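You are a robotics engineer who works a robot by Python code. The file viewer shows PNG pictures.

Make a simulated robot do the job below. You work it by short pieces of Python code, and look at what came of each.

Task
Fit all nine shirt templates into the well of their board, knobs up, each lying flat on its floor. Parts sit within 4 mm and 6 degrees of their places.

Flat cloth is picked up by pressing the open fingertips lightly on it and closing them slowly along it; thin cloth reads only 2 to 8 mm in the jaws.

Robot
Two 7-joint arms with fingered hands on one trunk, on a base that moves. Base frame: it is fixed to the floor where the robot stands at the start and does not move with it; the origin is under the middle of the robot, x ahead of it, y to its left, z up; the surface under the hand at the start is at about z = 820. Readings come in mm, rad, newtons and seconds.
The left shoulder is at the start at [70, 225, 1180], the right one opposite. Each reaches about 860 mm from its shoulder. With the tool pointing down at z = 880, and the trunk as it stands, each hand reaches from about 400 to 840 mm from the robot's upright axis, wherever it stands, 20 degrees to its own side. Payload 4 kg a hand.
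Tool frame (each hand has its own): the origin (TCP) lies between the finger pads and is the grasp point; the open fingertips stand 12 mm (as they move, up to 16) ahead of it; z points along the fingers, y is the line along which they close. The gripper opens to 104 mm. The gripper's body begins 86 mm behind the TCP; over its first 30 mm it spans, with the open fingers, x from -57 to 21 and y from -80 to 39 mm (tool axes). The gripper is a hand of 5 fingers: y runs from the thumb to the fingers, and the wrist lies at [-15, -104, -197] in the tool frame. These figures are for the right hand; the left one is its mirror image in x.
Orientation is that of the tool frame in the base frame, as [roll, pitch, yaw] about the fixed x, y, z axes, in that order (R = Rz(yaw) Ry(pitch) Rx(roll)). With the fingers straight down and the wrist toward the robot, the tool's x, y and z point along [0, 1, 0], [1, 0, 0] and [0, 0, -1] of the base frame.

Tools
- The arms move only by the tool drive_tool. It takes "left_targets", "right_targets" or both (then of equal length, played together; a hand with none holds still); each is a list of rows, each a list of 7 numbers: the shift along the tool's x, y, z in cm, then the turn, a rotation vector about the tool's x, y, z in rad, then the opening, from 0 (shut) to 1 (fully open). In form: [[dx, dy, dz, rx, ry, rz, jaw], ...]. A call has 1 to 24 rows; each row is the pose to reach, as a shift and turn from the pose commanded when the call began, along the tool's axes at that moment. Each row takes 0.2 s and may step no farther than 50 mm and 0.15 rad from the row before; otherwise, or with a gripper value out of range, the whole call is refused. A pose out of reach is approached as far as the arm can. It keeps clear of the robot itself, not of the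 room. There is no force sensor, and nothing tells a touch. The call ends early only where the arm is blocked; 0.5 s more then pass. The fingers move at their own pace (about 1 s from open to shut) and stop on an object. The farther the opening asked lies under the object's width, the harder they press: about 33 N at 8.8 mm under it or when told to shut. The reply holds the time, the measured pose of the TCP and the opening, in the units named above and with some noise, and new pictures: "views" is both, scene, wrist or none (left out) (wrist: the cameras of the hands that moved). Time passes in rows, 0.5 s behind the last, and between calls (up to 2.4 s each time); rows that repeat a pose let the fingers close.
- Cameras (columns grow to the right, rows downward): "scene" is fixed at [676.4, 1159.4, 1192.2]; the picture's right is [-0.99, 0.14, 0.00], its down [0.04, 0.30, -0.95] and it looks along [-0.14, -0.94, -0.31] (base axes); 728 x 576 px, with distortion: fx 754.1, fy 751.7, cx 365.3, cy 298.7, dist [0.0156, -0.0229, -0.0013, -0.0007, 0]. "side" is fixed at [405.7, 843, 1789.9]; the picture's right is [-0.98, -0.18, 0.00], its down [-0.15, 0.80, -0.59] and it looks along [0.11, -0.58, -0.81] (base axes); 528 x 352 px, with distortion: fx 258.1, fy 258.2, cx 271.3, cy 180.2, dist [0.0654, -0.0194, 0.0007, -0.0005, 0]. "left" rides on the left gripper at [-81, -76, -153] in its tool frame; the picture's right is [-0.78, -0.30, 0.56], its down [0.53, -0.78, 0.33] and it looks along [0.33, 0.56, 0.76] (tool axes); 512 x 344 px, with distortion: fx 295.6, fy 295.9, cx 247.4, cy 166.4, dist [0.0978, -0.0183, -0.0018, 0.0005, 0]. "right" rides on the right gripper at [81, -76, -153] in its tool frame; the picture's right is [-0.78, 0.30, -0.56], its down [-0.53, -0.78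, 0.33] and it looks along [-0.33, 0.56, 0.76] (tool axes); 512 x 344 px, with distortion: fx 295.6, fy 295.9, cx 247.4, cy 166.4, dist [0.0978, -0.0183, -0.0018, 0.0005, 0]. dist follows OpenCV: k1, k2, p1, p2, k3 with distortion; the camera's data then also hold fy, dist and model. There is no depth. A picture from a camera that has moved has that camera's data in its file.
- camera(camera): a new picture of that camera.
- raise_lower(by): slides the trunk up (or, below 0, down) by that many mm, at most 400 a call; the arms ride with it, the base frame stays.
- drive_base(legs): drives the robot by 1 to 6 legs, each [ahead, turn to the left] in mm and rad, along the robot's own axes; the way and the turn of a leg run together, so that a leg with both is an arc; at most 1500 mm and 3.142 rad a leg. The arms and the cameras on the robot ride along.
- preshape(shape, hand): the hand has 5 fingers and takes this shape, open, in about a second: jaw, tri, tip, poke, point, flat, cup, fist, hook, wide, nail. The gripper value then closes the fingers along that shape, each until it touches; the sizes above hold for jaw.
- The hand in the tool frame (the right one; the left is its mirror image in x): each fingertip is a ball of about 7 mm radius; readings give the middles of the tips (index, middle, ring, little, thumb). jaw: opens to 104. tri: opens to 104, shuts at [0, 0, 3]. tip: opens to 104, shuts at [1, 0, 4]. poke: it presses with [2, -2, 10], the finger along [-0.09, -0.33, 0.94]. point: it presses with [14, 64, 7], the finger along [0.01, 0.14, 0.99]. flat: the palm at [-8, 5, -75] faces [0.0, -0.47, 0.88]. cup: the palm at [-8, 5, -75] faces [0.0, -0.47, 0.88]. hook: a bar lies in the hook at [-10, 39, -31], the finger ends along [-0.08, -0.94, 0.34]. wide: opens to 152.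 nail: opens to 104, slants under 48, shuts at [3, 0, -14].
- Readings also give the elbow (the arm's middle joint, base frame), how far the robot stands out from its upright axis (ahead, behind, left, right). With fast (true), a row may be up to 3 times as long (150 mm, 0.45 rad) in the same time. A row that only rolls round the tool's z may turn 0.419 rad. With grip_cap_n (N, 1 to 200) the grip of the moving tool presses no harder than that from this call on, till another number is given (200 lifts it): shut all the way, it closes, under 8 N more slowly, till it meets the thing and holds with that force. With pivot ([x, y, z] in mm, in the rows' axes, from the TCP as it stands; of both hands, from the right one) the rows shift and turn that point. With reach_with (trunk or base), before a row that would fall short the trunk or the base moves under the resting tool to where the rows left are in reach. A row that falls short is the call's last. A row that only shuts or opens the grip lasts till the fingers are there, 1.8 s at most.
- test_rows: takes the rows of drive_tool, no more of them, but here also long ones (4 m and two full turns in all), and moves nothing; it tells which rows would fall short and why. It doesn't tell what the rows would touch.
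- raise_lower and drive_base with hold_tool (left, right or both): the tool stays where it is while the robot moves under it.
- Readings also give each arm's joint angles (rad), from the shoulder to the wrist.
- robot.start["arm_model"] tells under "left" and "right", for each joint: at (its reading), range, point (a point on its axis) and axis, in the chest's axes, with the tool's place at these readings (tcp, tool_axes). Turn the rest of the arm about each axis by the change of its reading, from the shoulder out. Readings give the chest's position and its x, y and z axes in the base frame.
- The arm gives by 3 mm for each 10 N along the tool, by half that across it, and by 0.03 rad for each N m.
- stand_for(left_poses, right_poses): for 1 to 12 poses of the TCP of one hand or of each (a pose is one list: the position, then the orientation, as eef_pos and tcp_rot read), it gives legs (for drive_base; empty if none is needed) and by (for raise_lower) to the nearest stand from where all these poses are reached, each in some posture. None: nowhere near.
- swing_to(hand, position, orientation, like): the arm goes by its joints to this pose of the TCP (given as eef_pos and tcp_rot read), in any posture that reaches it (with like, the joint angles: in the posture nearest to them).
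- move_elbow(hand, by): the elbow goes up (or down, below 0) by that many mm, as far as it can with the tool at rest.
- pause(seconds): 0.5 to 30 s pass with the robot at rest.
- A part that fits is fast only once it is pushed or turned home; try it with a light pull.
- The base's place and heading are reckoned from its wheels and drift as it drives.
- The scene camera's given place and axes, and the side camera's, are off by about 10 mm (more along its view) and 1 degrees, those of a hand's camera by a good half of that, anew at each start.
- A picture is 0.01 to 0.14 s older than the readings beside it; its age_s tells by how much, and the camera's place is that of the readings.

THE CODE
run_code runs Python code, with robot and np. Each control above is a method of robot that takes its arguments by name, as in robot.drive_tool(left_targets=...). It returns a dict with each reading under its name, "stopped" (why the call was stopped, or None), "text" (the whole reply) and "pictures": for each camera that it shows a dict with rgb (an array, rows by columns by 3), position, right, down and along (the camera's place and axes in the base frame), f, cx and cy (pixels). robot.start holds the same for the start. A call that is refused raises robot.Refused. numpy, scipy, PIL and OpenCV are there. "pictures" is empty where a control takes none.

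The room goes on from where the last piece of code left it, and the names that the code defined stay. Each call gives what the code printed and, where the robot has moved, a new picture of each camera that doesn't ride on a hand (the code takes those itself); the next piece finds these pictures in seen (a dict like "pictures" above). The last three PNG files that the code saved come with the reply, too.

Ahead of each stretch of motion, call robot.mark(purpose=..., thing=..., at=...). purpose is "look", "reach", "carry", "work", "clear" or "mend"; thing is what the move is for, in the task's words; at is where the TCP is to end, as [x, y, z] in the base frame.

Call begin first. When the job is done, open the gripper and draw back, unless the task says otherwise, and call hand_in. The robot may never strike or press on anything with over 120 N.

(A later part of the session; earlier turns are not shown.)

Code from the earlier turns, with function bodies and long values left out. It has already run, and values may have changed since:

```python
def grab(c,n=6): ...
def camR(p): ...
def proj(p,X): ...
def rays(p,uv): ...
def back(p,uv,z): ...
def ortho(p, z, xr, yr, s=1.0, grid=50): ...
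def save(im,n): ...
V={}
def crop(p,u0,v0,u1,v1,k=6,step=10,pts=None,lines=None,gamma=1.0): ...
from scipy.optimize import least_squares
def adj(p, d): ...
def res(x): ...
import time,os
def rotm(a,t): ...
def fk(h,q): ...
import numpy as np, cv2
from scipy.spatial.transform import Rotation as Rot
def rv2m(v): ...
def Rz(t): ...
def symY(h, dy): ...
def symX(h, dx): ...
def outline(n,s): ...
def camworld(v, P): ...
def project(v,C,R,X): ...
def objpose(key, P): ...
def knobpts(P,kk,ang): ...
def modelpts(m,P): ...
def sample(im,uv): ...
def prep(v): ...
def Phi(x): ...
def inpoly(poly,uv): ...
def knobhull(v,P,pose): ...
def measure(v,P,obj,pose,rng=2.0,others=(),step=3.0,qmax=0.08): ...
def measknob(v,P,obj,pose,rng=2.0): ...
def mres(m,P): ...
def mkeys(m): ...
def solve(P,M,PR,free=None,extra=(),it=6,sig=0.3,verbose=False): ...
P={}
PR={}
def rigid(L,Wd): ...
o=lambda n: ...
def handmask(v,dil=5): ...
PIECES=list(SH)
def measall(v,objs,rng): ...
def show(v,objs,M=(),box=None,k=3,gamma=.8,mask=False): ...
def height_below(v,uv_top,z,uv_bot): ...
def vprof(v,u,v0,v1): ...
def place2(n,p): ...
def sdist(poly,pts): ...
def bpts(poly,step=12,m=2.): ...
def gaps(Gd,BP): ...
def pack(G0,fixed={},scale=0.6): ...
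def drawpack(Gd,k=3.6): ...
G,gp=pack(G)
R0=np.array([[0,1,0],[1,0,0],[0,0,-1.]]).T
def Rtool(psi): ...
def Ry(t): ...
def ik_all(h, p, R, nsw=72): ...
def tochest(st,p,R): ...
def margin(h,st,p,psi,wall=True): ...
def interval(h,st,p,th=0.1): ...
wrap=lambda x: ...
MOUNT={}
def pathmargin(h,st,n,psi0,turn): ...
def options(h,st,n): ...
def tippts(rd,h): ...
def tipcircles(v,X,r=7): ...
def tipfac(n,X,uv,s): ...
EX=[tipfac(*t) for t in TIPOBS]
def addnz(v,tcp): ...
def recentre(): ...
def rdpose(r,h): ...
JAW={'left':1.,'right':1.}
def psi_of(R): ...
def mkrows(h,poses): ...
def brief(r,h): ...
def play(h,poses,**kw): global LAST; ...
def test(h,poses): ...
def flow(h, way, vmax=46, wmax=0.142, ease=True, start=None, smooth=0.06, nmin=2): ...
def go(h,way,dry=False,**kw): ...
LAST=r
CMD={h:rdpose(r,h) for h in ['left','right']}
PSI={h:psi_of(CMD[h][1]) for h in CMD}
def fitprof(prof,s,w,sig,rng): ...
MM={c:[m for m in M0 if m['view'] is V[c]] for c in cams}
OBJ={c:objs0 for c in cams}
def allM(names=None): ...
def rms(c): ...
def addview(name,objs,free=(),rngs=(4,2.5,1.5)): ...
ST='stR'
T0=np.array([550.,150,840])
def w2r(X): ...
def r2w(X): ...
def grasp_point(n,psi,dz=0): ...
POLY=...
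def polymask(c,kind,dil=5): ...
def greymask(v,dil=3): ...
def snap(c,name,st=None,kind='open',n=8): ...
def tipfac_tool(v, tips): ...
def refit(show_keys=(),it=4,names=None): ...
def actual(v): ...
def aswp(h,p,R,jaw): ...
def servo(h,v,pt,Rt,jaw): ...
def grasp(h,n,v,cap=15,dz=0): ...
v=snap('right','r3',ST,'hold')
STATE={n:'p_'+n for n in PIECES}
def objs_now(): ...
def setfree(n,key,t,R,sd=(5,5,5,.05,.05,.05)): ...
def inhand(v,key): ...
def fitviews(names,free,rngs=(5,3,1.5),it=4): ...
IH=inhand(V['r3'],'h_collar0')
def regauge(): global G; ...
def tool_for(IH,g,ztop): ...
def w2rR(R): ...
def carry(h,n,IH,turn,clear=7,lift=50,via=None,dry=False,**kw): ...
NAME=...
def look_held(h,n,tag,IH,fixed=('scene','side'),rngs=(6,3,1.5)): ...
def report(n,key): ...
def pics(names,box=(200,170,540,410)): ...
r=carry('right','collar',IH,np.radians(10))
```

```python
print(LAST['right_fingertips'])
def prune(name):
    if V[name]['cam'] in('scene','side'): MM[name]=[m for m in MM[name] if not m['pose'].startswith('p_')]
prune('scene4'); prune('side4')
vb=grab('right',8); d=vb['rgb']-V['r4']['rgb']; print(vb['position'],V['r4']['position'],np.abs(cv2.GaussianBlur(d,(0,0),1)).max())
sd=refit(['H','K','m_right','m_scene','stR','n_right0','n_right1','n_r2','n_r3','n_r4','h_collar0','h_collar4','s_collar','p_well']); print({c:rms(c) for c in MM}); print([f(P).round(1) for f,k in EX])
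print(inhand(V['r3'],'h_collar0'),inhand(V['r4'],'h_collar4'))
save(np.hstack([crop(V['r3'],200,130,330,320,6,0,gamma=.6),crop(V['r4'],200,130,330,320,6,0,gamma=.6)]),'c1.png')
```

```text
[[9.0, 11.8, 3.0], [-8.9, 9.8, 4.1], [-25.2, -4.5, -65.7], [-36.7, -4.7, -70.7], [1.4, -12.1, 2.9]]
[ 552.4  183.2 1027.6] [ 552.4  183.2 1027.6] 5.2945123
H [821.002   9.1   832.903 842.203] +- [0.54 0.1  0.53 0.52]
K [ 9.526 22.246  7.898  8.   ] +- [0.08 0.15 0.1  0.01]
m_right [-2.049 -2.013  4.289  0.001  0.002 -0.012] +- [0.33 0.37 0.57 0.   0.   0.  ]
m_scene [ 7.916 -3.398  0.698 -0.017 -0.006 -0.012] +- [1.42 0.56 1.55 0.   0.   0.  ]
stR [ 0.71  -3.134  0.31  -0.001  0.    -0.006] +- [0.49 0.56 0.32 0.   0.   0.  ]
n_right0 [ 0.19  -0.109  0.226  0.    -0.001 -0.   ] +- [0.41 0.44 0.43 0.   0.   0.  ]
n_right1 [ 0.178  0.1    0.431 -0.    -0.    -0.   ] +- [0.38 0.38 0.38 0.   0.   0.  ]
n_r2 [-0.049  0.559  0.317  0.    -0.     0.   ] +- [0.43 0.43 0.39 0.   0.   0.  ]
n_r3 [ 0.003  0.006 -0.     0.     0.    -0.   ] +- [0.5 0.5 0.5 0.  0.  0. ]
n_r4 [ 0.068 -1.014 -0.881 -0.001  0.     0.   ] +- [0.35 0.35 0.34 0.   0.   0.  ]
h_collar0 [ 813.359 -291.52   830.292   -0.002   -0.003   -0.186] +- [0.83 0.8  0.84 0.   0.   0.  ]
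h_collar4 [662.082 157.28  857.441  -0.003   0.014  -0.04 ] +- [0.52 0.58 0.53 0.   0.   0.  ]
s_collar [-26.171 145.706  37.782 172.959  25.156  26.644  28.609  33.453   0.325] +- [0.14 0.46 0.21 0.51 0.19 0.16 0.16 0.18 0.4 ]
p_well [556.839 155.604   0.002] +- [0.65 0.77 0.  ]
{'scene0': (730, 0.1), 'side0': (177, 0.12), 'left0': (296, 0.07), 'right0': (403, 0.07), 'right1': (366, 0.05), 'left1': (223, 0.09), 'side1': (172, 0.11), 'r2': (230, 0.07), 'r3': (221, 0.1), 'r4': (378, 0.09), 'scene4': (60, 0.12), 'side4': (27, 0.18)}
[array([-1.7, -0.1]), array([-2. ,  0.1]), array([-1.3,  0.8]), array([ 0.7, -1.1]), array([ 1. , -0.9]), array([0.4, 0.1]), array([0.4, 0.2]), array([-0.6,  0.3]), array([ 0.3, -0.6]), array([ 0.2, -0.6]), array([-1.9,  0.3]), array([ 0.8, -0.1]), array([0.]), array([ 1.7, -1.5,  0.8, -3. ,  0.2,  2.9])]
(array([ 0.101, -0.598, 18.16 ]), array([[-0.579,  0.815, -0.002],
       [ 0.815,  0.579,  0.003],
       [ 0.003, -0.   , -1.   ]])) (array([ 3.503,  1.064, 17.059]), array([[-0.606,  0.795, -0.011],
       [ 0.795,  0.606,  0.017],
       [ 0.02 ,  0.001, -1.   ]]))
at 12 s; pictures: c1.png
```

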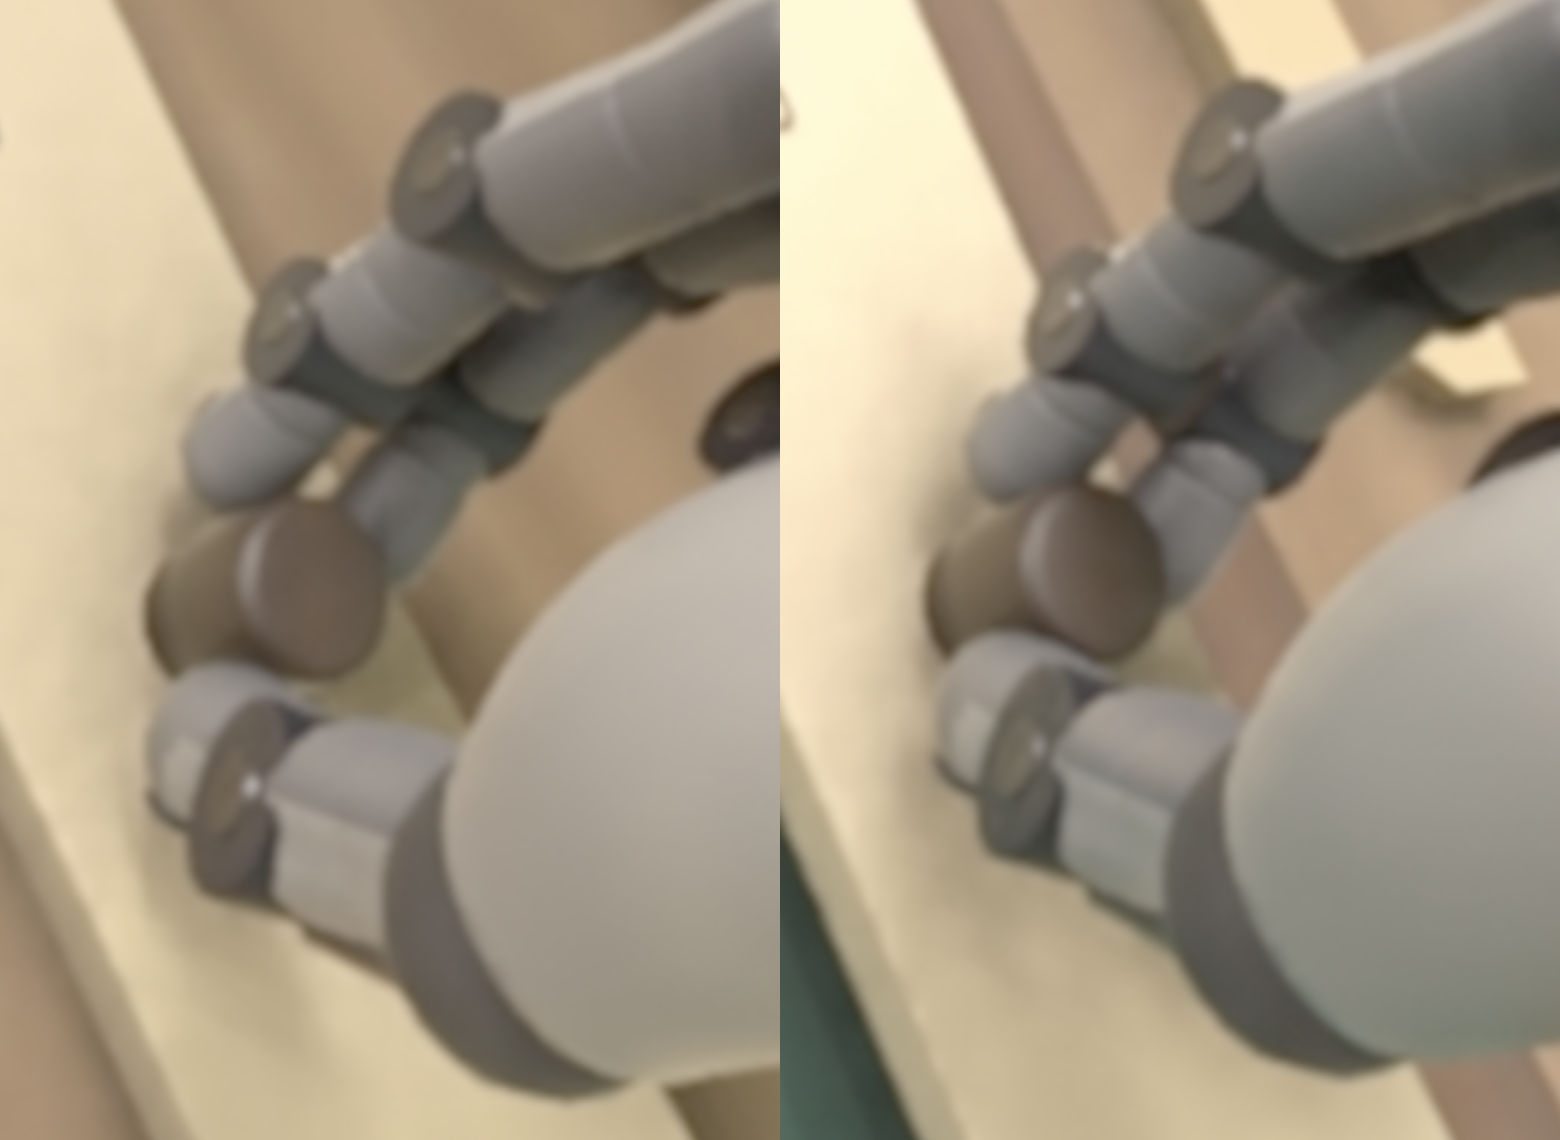

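```python
WEAK={'pocket'}
def pack2(G0,fixed={},verbose=True):
    BP={n:bpts(outline(n,P['s_'+n]),step=10,m=4.) for n in PIECES}; fr=[n for n in G0 if n not in fixed]
    G0={**G0,**fixed}; gp=gaps(G0,BP); pairs=[]
    for n in PIECES:
        ks=[k for k in gp if k[0]==n]; D=np.array([gp[k] for k in ks]); j=np.argmin(np.abs(D),0)
        for i,k in enumerate(ks):
            sel=(j==i)&(np.abs(D[i])<4)
            if sel.sum()>=2: pairs.append((k,sel))
    wl=place2('well',P['p_well'])
    def mk(x): return {**{n:x[3*i:3*i+3]*[1,1,.01] for i,n in enumerate(fr)},**fixed}
    def dist(x):
        Gd=mk(x); polys={n:place2(n,g) for n,g in Gd.items()}; out=[]
        for (n,k),sel in pairs:
            pts=BP[n][sel]@Rz(Gd[n][2])[:2,:2].T+Gd[n][:2]
            out.append(-sdist(wl,pts) if k=='well' else sdist(polys[k],pts))
        return out
    def f(x):
        return np.concatenate([(d-(x[-2] if k=='well' else x[-1]))*(1.0 if k=='well' else .6)*(.25 if (n in WEAK or k in WEAK) else 1) for ((n,k),sel),d in zip(pairs,dist(x))])
    s=least_squares(f,np.r_[np.concatenate([G0[n]*[1,1,100] for n in fr]),1.,2.],loss='soft_l1',f_scale=.3,max_nfev=30)
    Gd=mk(s.x)
    if verbose:
        print('gaps',s.x[-2:]); D=dist(s.x)
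        for n in PIECES: print(n,Gd[n].round(4).tolist(),{k[1]:(round(float(d.min()),1),round(float(np.median(d)),1)) for (k,sel),d in zip(pairs,D) if k[0]==n})
    return Gd
G=pack2(G); G=pack2(G,verbose=False)
def align(h,n,key,ztop,g=None,jaw=0.):
    g=G[n] if g is None else g; t,R=objpose(key,P); t=w2r(t); R=w2rR(R); td=w2r(np.r_[g[:2],ztop]); Rd=w2rR(Rz(g[2])); D=Rd@R.T
    pc,Rc=CMD[h]; print('piece shift',(td-t).round(2),'turn mrad',(Rot.from_matrix(D).as_rotvec()*1000).round(1))
    return aswp(h,td+D@(pc-t),D@Rc,jaw)
report('collar','h_collar4')
IH=inhand(V['r4'],'h_collar4')
r=go('right',[align('right','collar','h_collar4',P['H'][3]+P['H'][1]+2.0)],nmin=3)
if r:
    print(r['right_fingertips'])
    names,key=look_held('right','collar','5',IH); report('collar',key); print(inhand(V[names[0]],key)); print(P['n_r5']); pics(names)
```

```text
gaps [1.18  1.975]
collar [662.7488, 155.6856, -0.0029] {'well': (0.9, 1.1), 'stand': (1.9, 1.9)}
stand [620.3871, 155.3967, -0.003] {'well': (0.3, 1.2), 'collar': (1.9, 1.9), 'pocket': (1.1, 1.4), 'cuff': (1.9, 2.0), 'tab': (2.0, 2.0)}
yoke [442.1156, 156.9905, -0.0015] {'well': (1.1, 1.2), 'pocket': (-1.8, -0.3), 'facA': (2.0, 2.0), 'facB': (2.0, 2.1)}
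pocket [543.4184, 154.5228, 0.0026] {'stand': (1.1, 1.4), 'yoke': (-1.8, -0.1), 'cuff': (1.0, 1.2), 'placket': (1.4, 1.4), 'tab': (1.4, 1.4), 'facA': (-0.3, -0.1), 'facB': (0.7, 0.8)}
cuff [571.1901, 34.7974, -0.002] {'well': (0.8, 1.2), 'stand': (1.9, 2.0), 'pocket': (1.0, 1.2), 'facB': (2.0, 2.0)}
placket [554.4925, 281.019, -0.0024] {'well': (1.0, 1.3), 'pocket': (1.4, 1.4), 'tab': (2.0, 2.0), 'facA': (2.0, 2.0)}
tab [588.6484, 265.864, -0.0027] {'well': (0.7, 1.1), 'stand': (2.0, 2.0), 'pocket': (1.4, 1.4), 'placket': (2.0, 2.0)}
facA [509.4162, 283.5357, 0.0025] {'well': (1.1, 1.2), 'yoke': (2.0, 2.0), 'pocket': (-0.4, -0.2), 'placket': (2.0, 2.0)}
facB [508.8648, 28.0979, -0.005] {'well': (1.1, 1.2), 'yoke': (2.0, 2.1), 'pocket': (0.7, 0.8), 'cuff': (2.0, 2.0)}
off target [-0.66  1.59] yaw mrad -37.4 bottom over floor 14.27 16.34
piece shift [ 0.67 -1.59 -4.14] turn mrad [  3.5 -14.1  37.4]
3 rows
every row is in reach
right t 12.8 stop None pos [662.3 157.8 872. ] psi 37.89 w 11.2 | meas-cmd [-1.   0.3  0.6] [0.8 1.6 2.9] | q [1.105, 0.628, -1.208, 1.473, 0.787, -1.073, 0.688] elbow [469.5, -209.8, 1063.7] chest z 1181.2
[[9.0, 11.8, 3.0], [-8.9, 9.8, 4.1], [-25.2, -4.5, -65.7], [-36.7, -4.7, -70.7], [-0.8, -13.7, 2.7]]
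r5 (379, 0.09) [('well', 'e', 28, 0.16), ('collar', 'e', 206, 0.09), ('collar', 'k', 15, 0.2), ('stand', 'e', 90, 0.12), ('stand', 'k', 40, 0.23)]
scene5 (621, 0.11) [('well', 'e', 94, 0.14), ('collar', 'e', 44, 0.13), ('collar', 'k', 13, 0.63), ('stand', 'e', 74, 0.09), ('stand', 'k', 25, 0.16), ('yoke', 'e', 4, 0.35), ('pocket', 'e', 27, 0.13), ('pocket', 'k', 13, 0.13), ('cuff', 'e', 76, 0.1), ('cuff', 'k', 29, 0.07), ('placket', 'e', 75, 0.08), ('placket', 'k', 39, 0.12), ('tab', 'e', 19, 0.18), ('tab', 'k', 15, 0.14), ('facA', 'e', 34, 0.11), ('facA', 'k', 22, 0.21), ('facB', 'e', 8, 0.06), ('facB', 'k', 10, 0.29)]
side5 (152, 0.12) [('well', 'e', 24, 0.16), ('collar', 'e', 21, 0.24), ('stand', 'e', 35, 0.11), ('yoke', 'e', 11, 0.1), ('pocket', 'e', 4, 0.11), ('cuff', 'e', 23, 0.11), ('placket', 'e', 21, 0.08), ('tab', 'e', 1, 0.48), ('facA', 'e', 11, 0.07), ('facB', 'e', 1, 0.03)]
h_collar5 [663.51 154.75 854.13] [ 8.6  4.  20.5] +- [0.1  0.11 0.16] [1.1 1.9 0.9]
off target [ 0.77 -0.93] yaw mrad 23.4 bottom over floor 10.49 13.49
(array([-0.815,  0.171, 18.167]), array([[-0.591,  0.807, -0.014],
       [ 0.807,  0.591,  0.012],
       [ 0.019, -0.004, -1.   ]]))
[-0.445  1.152 -0.009  0.001  0.001 -0.003]
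at 13 s; pictures: scene, side, c1.png, c2.png
```

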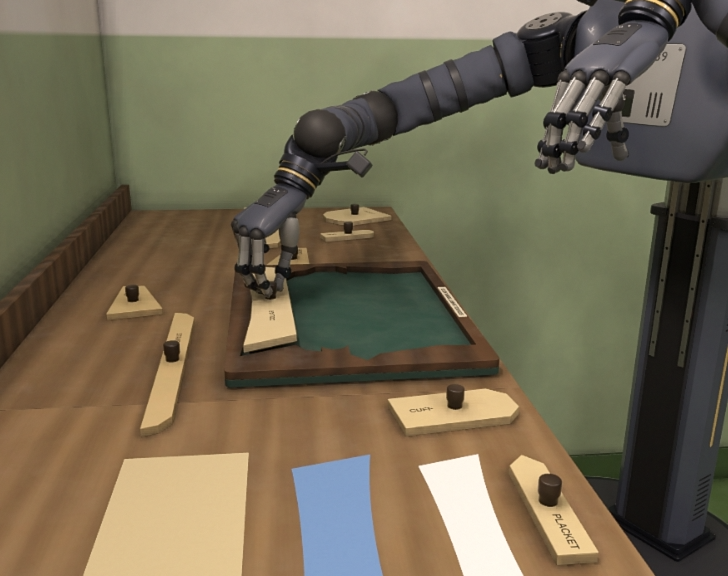

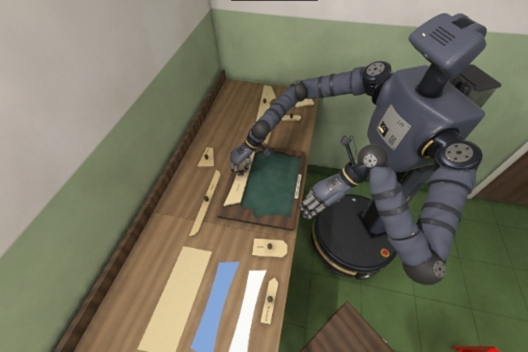

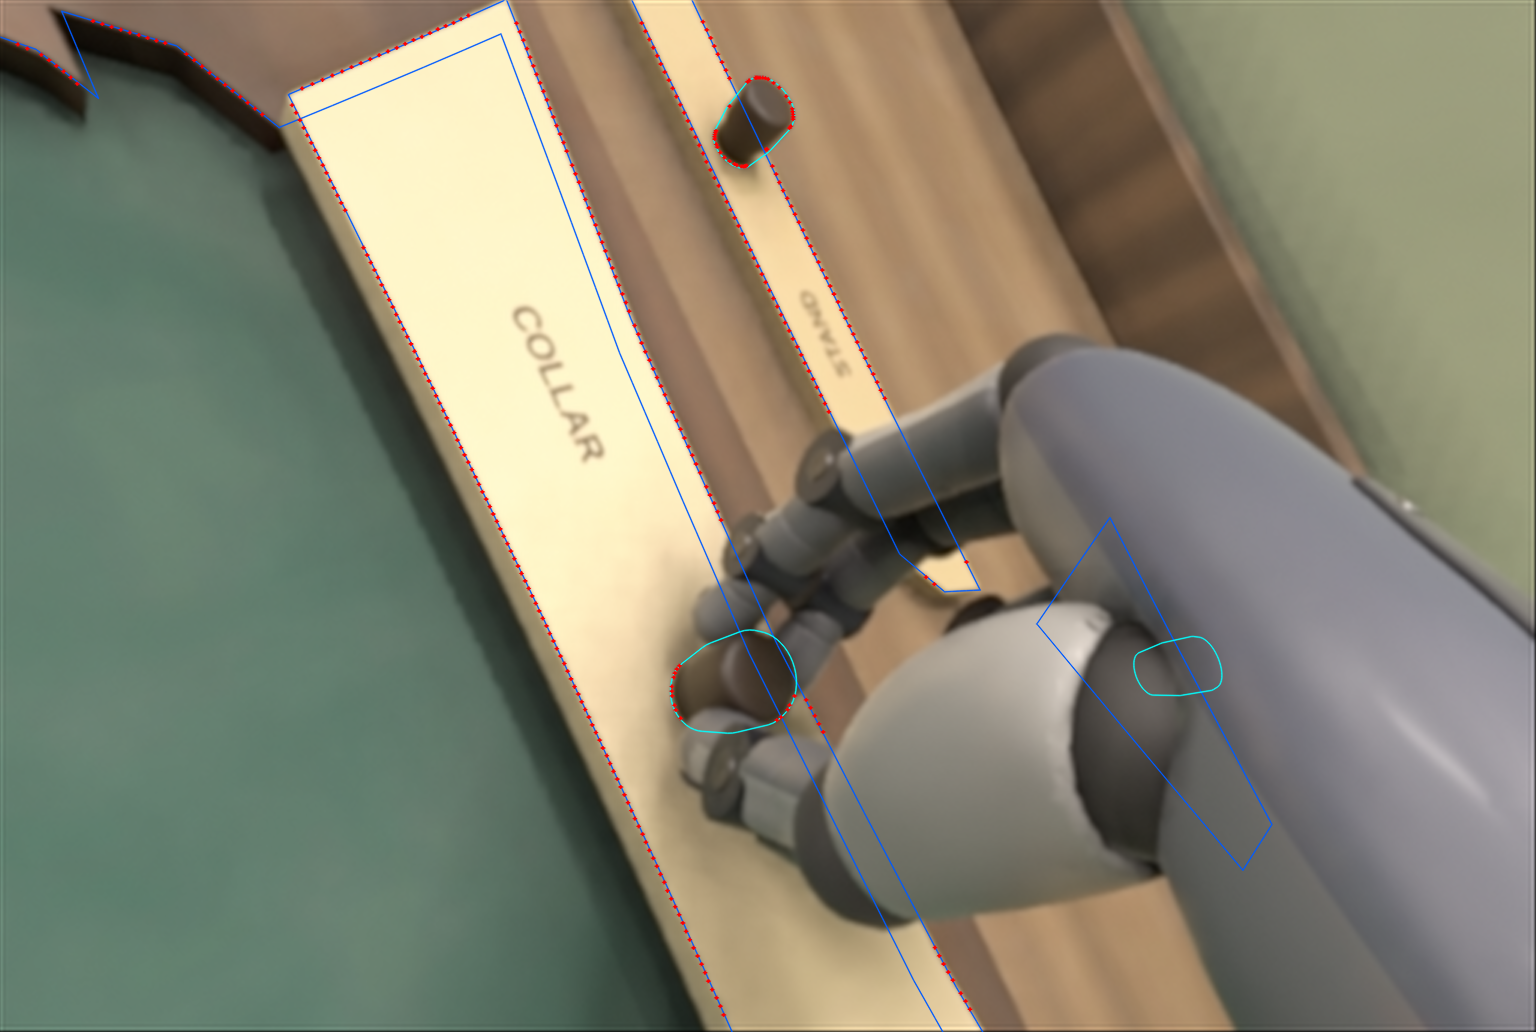

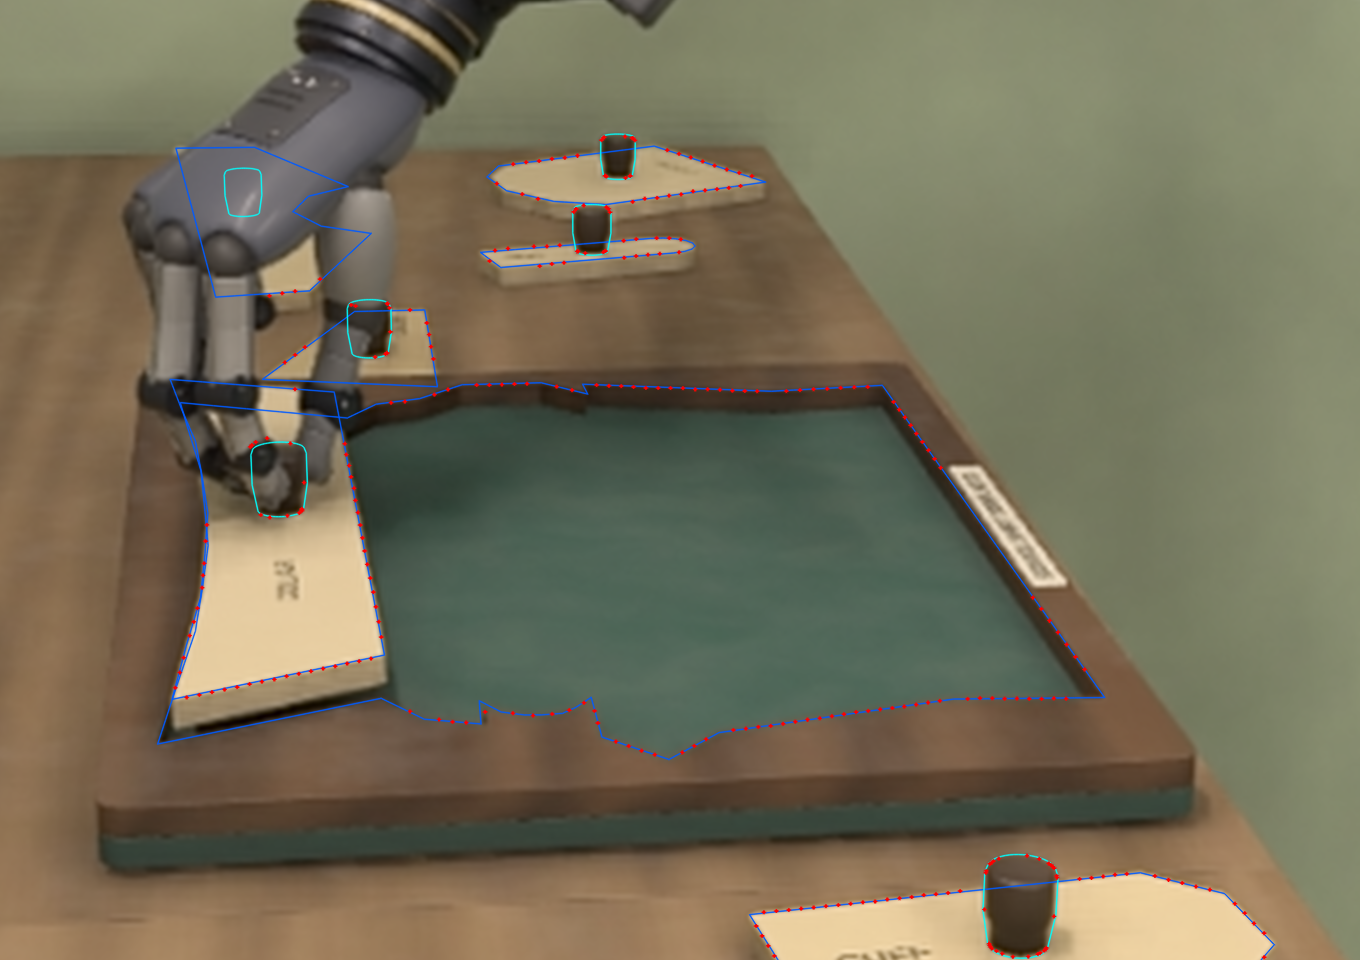

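```python
V['right0']['rd']=V['left0']['rd']={k:x for k,x in robot.start.items() if k not in('pictures','text')}
for n in ['right0','right1','r2','r3','r4','r5']:
    v=V[n]; p,R=rdpose(v['rd'],'right'); print(n,(R.T@(v['position']-p)).round(2),(Rot.from_matrix((v['R0']@R).T@MOUNT['right'][1]).as_rotvec()*1000).round(1),v['age_s'])
for n,k in [('r3','h_collar0'),('r4','h_collar4'),('r5','h_collar5')]:
    C,R=camworld(V[n],P); t,Ro=objpose(k,P); A_=MOUNT['right'][1].T; print(n,A_@R@(t-C),(Rot.from_matrix(A_@R@Ro@(IH[1]).T).as_rotvec()*1000).round(1))
r=robot.camera(camera='right'); print(r['taken'],r['pictures']['right']['position'],V['r5']['position'])
print(seen.keys(),os.listdir('.'))
save(np.hstack([crop(V['r4'],200,130,330,320,6,0,gamma=.6),crop(V['r5'],200,130,330,320,6,0,gamma=.6)]),'c1.png')
```

```text
right0 [  80.97  -75.44 -154.14] [0. 0. 0.] 0.086
right1 [  80.19  -76.34 -152.45] [-2.8  3.2 -2.3] 0.082
r2 [  79.88  -74.98 -151.82] [-5.9  2.3 -1.3] 0.11
r3 [  80.82  -75.05 -152.17] [-4.2  2.7  0.1] 0.086
r4 [  82.98  -74.77 -153.18] [-2.3  2.7 -4.2] 0.097
r5 [  78.85  -75.72 -151.87] [-4.1  3.5 -1.4] 0.101
r3 [-81.697  70.128 167.136] [-12.8  -3.2 -24.7]
r4 [-80.78   71.488 166.905] [-0.3  5.3 13.2]
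r5 [-80.903  71.476 166.773] [-3.   8.1 -8.5]
 [ 551.7  172.8 1022.2] [ 551.7  172.8 1022.2]
dict_keys(['scene', 'side']) ['now.json', '.link', 'left0.png', 'o_scene.png', '.new', '.mark', 'c2.png', 'left0b.png', 'side0.png', '.shown', 'vis.py', 'right0.png', 'scene0.png', 'right0b.png', 'printed.txt', 'scene0b.png', 'c1.png', 'c3.png', 'pics', 'o_side.png', 'o_hands.png']
at 13 s; pictures: c1.png
```

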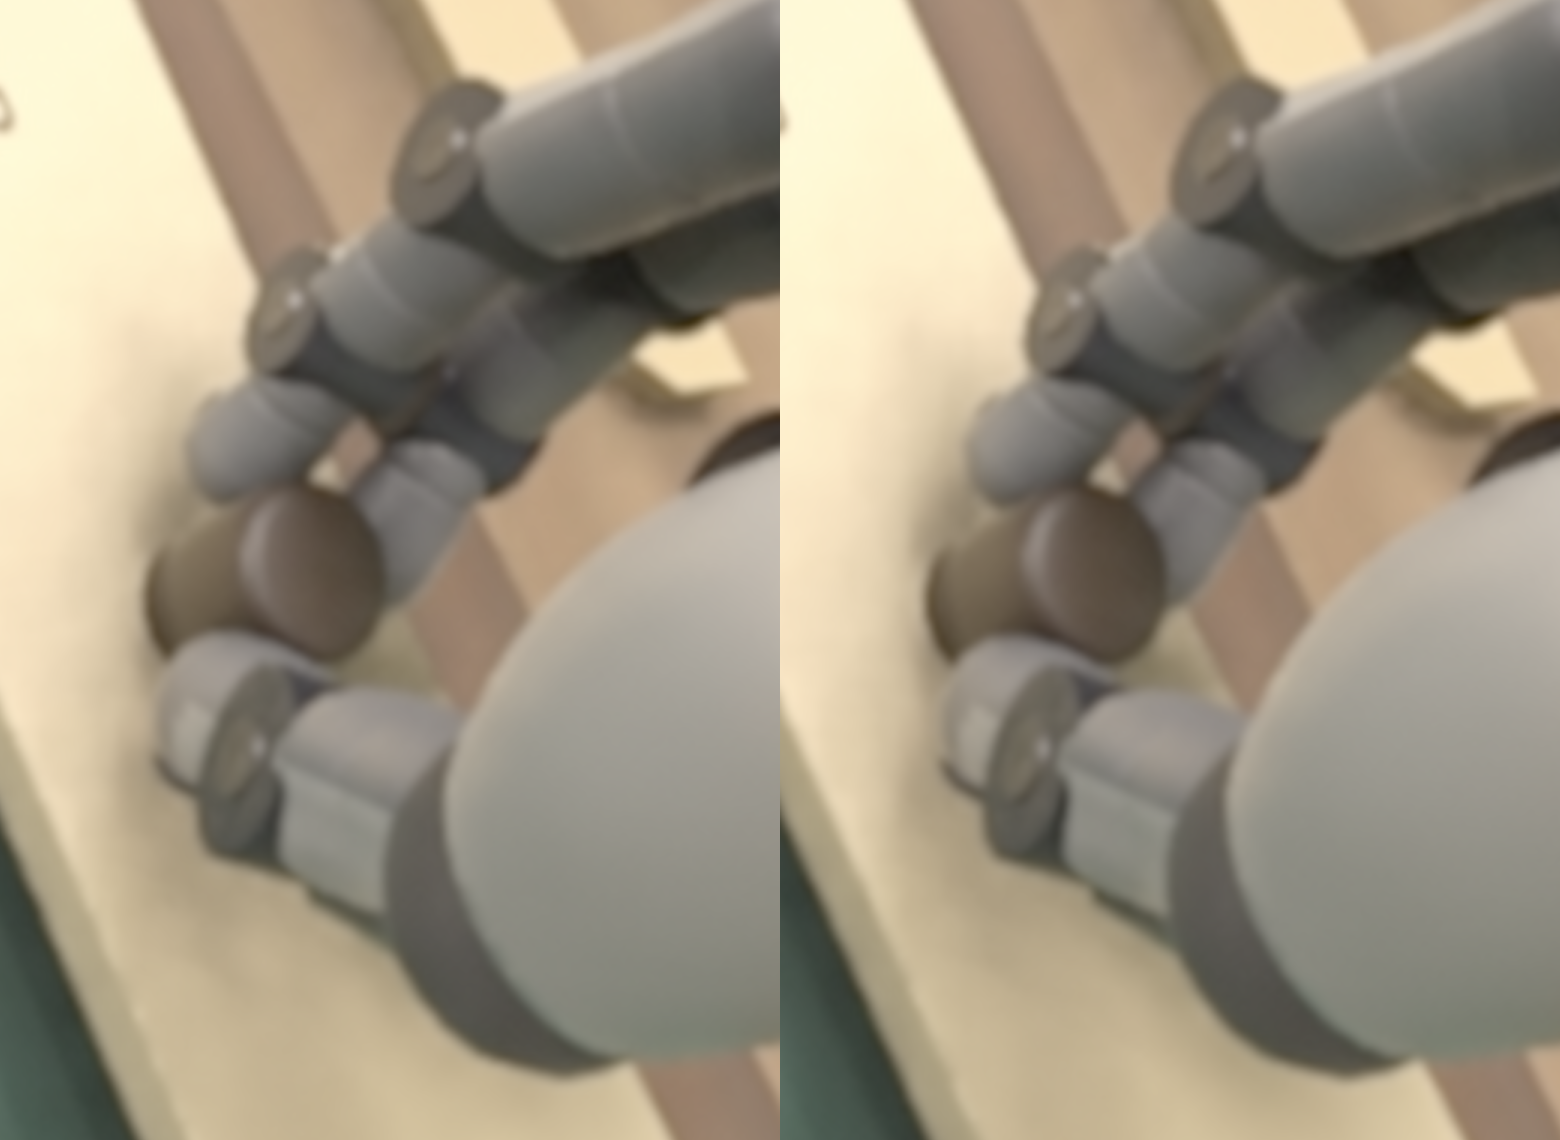

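```python
def addnz(v,tcp):
    k='n_'+v['name']; v['nz']=k; v['tcp']=np.array(tcp,float); P[k]=np.zeros(6); PR[k]=(np.zeros(6),[.9,.9,.8,.002,.002,.002])
for k in PR:
    if k.startswith('n_'): PR[k]=(np.zeros(6),[.9,.9,.8,.002,.002,.002])
# nominal mount from the stated figures and the averaged readings
Rs=Rot.from_matrix([V[n]['R0']@rdpose(V[n]['rd'],'right')[1] for n in ['right0','right1','r2','r3','r4','r5']]+[np.diag([-1,1,1.])@V[n]['R0']@rdpose(V[n]['rd'],'left')[1]@np.diag([-1,1,1.]) for n in['left0','left1']])
Rm=Rs.mean().as_matrix(); MOUNT['right']=(np.array([80.8,-75.7,-152.8]),Rm); MOUNT['left']=(np.array([-80.8,-75.7,-152.8]),np.diag([-1,1,1.])@Rm@np.diag([-1,1,1.])); print(Rm)
def actual(v):
    # the tool's pose in the world, from the fitted camera pose
    h=v['cam']; C,R=camworld(v,P); d=P['m_'+h]; pm,Rm=MOUNT[h]; pm=pm+Rm.T@d[:3]; Rm=rv2m(d[3:]).T@Rm
    Rt=R.T@Rm; return C-Rt@pm,Rt
def showih(v,key):
    t,R=inhand(v,key); Rr=R0@R; yaw=np.arctan2(Rr[1,0],Rr[0,0]); tl=Rot.from_matrix(Rr@Rz(yaw).T).as_rotvec()
    pa,Ra=actual(v); pc,Rc=CMD[v['cam']]
    print(v['name'],'in hand',t.round(2),'tilt',(tl[:2]*1000).round(1),'yaw',round(yaw*1000,1),'| tool-cmd',(w2r(pa)-pc).round(2),(Rot.from_matrix(w2rR(Ra)@Rc.T).as_rotvec()*1000).round(1))
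    return t,R
prune('scene5'); prune('side5')
for n,k in [('r3','h_collar0'),('r4','h_collar4'),('r5','h_collar5')]: IH=showih(V[n],k)
def wait(h,s):
    global LAST
    LAST=robot.pause(seconds=s); brief(LAST,h); print(LAST[h+'_fingertips'])
wait('right',1.0)
names,key=look_held('right','collar','6',IH); report('collar',key); IH=showih(V[names[0]],key); print(P['n_r6'])
```

```text
[[-0.776  0.296 -0.556]
 [-0.535 -0.777  0.332]
 [-0.334  0.555  0.762]]
r3 in hand [ 0.11 -1.22 17.53] tilt [1.6 3.2] yaw -615.9 | tool-cmd [ 152.89 -443.94  -24.27] [  -2.2   11.7 -222.8]
r4 in hand [ 1.04  0.13 17.31] tilt [10.5 15.3] yaw -653.8 | tool-cmd [-1.55  2.65  3.01] [ -5.6  13.  -39.3]
r5 in hand [ 0.92  0.12 17.17] tilt [13. 13.] yaw -632.0 | tool-cmd [-0.3   0.1  -0.44] [ 3.   3.3 -0.2]
right t 13.8 stop None pos [662.4 157.9 872.2] psi 37.83 w 10.6 | meas-cmd [-0.9  0.4  0.8] [0.4 3.8 1.9] | q [1.105, 0.628, -1.206, 1.473, 0.789, -1.073, 0.688] elbow [473.3, -207.1, 1063.3] chest z 1181.2
[[9.0, 11.8, 3.0], [-7.7, 10.2, 4.4], [-25.2, -4.5, -65.7], [-36.7, -4.7, -70.7], [0.9, -13.8, 2.9]]
r6 (367, 0.1) [('well', 'e', 27, 0.13), ('collar', 'e', 194, 0.1), ('collar', 'k', 15, 0.2), ('stand', 'e', 91, 0.1), ('stand', 'k', 40, 0.17)]
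scene6 (624, 0.1) [('well', 'e', 95, 0.14), ('collar', 'e', 45, 0.09), ('collar', 'k', 13, 0.6), ('stand', 'e', 74, 0.09), ('stand', 'k', 25, 0.16), ('yoke', 'e', 4, 0.48), ('pocket', 'e', 27, 0.13), ('pocket', 'k', 13, 0.13), ('cuff', 'e', 76, 0.1), ('cuff', 'k', 29, 0.07), ('placket', 'e', 75, 0.08), ('placket', 'k', 39, 0.12), ('tab', 'e', 19, 0.17), ('tab', 'k', 15, 0.14), ('facA', 'e', 34, 0.11), ('facA', 'k', 22, 0.21), ('facB', 'e', 8, 0.06), ('facB', 'k', 11, 0.38)]
side6 (150, 0.11) [('well', 'e', 23, 0.15), ('collar', 'e', 21, 0.21), ('stand', 'e', 35, 0.11), ('yoke', 'e', 10, 0.08), ('pocket', 'e', 4, 0.1), ('cuff', 'e', 23, 0.1), ('placket', 'e', 21, 0.08), ('tab', 'e', 1, 0.5), ('facA', 'e', 11, 0.07), ('facB', 'e', 1, 0.11)]
h_collar6 [663.18 155.35 854.26] [11.4  3.6 29.7] +- [0.11 0.12 0.13] [0.9 2.  0.9]
off target [ 0.43 -0.34] yaw mrad 32.7 bottom over floor 10.16 14.13
r6 in hand [ 1.49  0.02 17.42] tilt [15.6 10.4] yaw -626.4 | tool-cmd [-0.21  0.31 -0.05] [2.2 3.4 3.5]
[-0.425  1.211  0.104 -0.001  0.001  0.001]
at 14 s; pictures: scene, side
```

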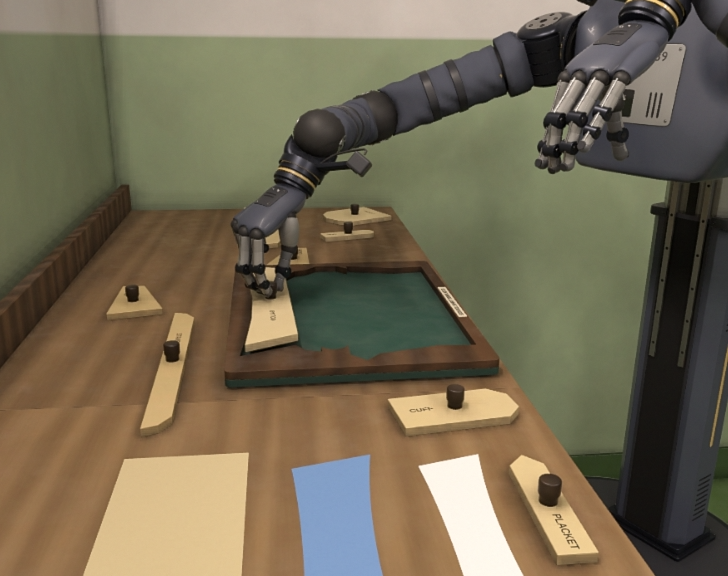

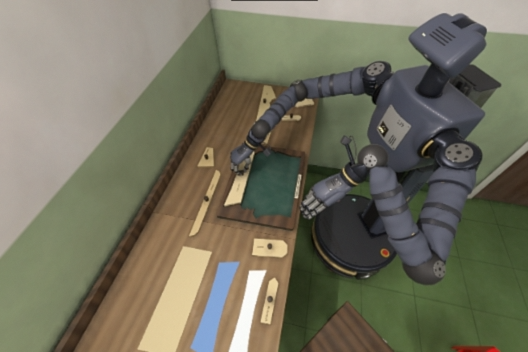

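```python
prune('scene6'); prune('side6')
def piece_pose(h,n,key,xy,yaw,tilt,zbot,jaw=0.):
    # tool command that puts the piece's knob axis at xy, its underside there zbot over the floor
    t,R=objpose(key,P); t=w2r(t); R=w2rR(R); td=w2r(np.r_[xy,P['H'][2]+P['H'][1]+zbot]); Rd=w2rR(rv2m(np.r_[tilt,0])@Rz(yaw)); D=Rd@R.T
    pc,Rc=CMD[h]; return td+D@(pc-t),D@Rc,jaw
def lin(a,b,k):
    out=[]; rv=Rot.from_matrix(b[1]@a[1].T).as_rotvec()
    for i in range(1,k+1):
        s=i/k; out.append((a[0]+(b[0]-a[0])*s,rv2m(rv*s)@a[1],a[2]+(b[2]-a[2])*s))
    return out
def steps(h,n,key,seq,g=None,**kw):
    g=G[n] if g is None else g; cur=(*CMD[h],JAW[h]); poses=[]
    for off,tilt,z,k in seq:
        nx=piece_pose(h,n,key,g[:2]+off[:2],g[2]+(off[2] if len(off)>2 else 0),np.array(tilt),z); poses+=lin(cur,nx,k); cur=nx
    assert test(h,poses); r=play(h,poses,**kw); ps=psi_of(CMD[h][1]); PSI[h]=ps+2*np.pi*round((PSI[h]-ps)/2/np.pi); return r
r=steps('right','collar','h_collar6',[((-2,2.3,-.003),(.024,0),15,4),((-2,2.3,-.003),(.022,0),7.3,3),((.4,-.3,-.003),(.020,0),6.3,2),((.3,-.1,-.003),(-.005,0),0.2,3)])
pa=None
for c in ['right']: pass
names,key=look_held('right','collar','7',IH); report('collar',key); IH=showih(V[names[0]],key); pics(names)
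```

```text
every row is in reach
right t 16.5 stop None pos [663.1 158.8 859.2] psi 35.66 w 10.5 | meas-cmd [ 0.1  0.8 -0.2] [ 0.9  5.3 -0.6] | q [1.089, 0.607, -1.213, 1.461, 0.738, -1.091, 0.74] elbow [472.9, -205.2, 1058.0] chest z 1181.2
r7 (346, 0.11) [('well', 'e', 16, 0.05), ('collar', 'e', 186, 0.09), ('collar', 'k', 16, 0.19), ('stand', 'e', 88, 0.11), ('stand', 'k', 40, 0.23)]
scene7 (623, 0.1) [('well', 'e', 95, 0.14), ('collar', 'e', 50, 0.1), ('collar', 'k', 15, 0.49), ('stand', 'e', 74, 0.09), ('stand', 'k', 25, 0.16), ('yoke', 'e', 6, 0.22), ('pocket', 'e', 27, 0.13), ('pocket', 'k', 13, 0.14), ('cuff', 'e', 76, 0.1), ('cuff', 'k', 29, 0.07), ('placket', 'e', 75, 0.08), ('placket', 'k', 39, 0.12), ('tab', 'e', 19, 0.17), ('tab', 'k', 15, 0.14), ('facA', 'e', 34, 0.11), ('facA', 'k', 22, 0.21), ('facB', 'e', 9, 0.07)]
side7 (151, 0.11) [('well', 'e', 23, 0.12), ('collar', 'e', 23, 0.15), ('stand', 'e', 35, 0.11), ('yoke', 'e', 11, 0.07), ('pocket', 'e', 4, 0.34), ('cuff', 'e', 23, 0.1), ('placket', 'e', 21, 0.08), ('facA', 'e', 11, 0.07)]
h_collar7 [661.97 155.96 842.16] [ -0.2  -0.8 -11.5] +- [0.1  0.13 0.13] [0.9 2.  0.9]
off target [-0.77  0.27] yaw mrad -8.6 bottom over floor 0.11 0.22
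r7 in hand [ 1.89 -0.12 17.44] tilt [17.5  6.7] yaw -628.0 | tool-cmd [-0.91  0.43 -0.07] [ 3.5  4.4 -0.6]
at 16 s; pictures: scene, side, c1.png, c2.png
```

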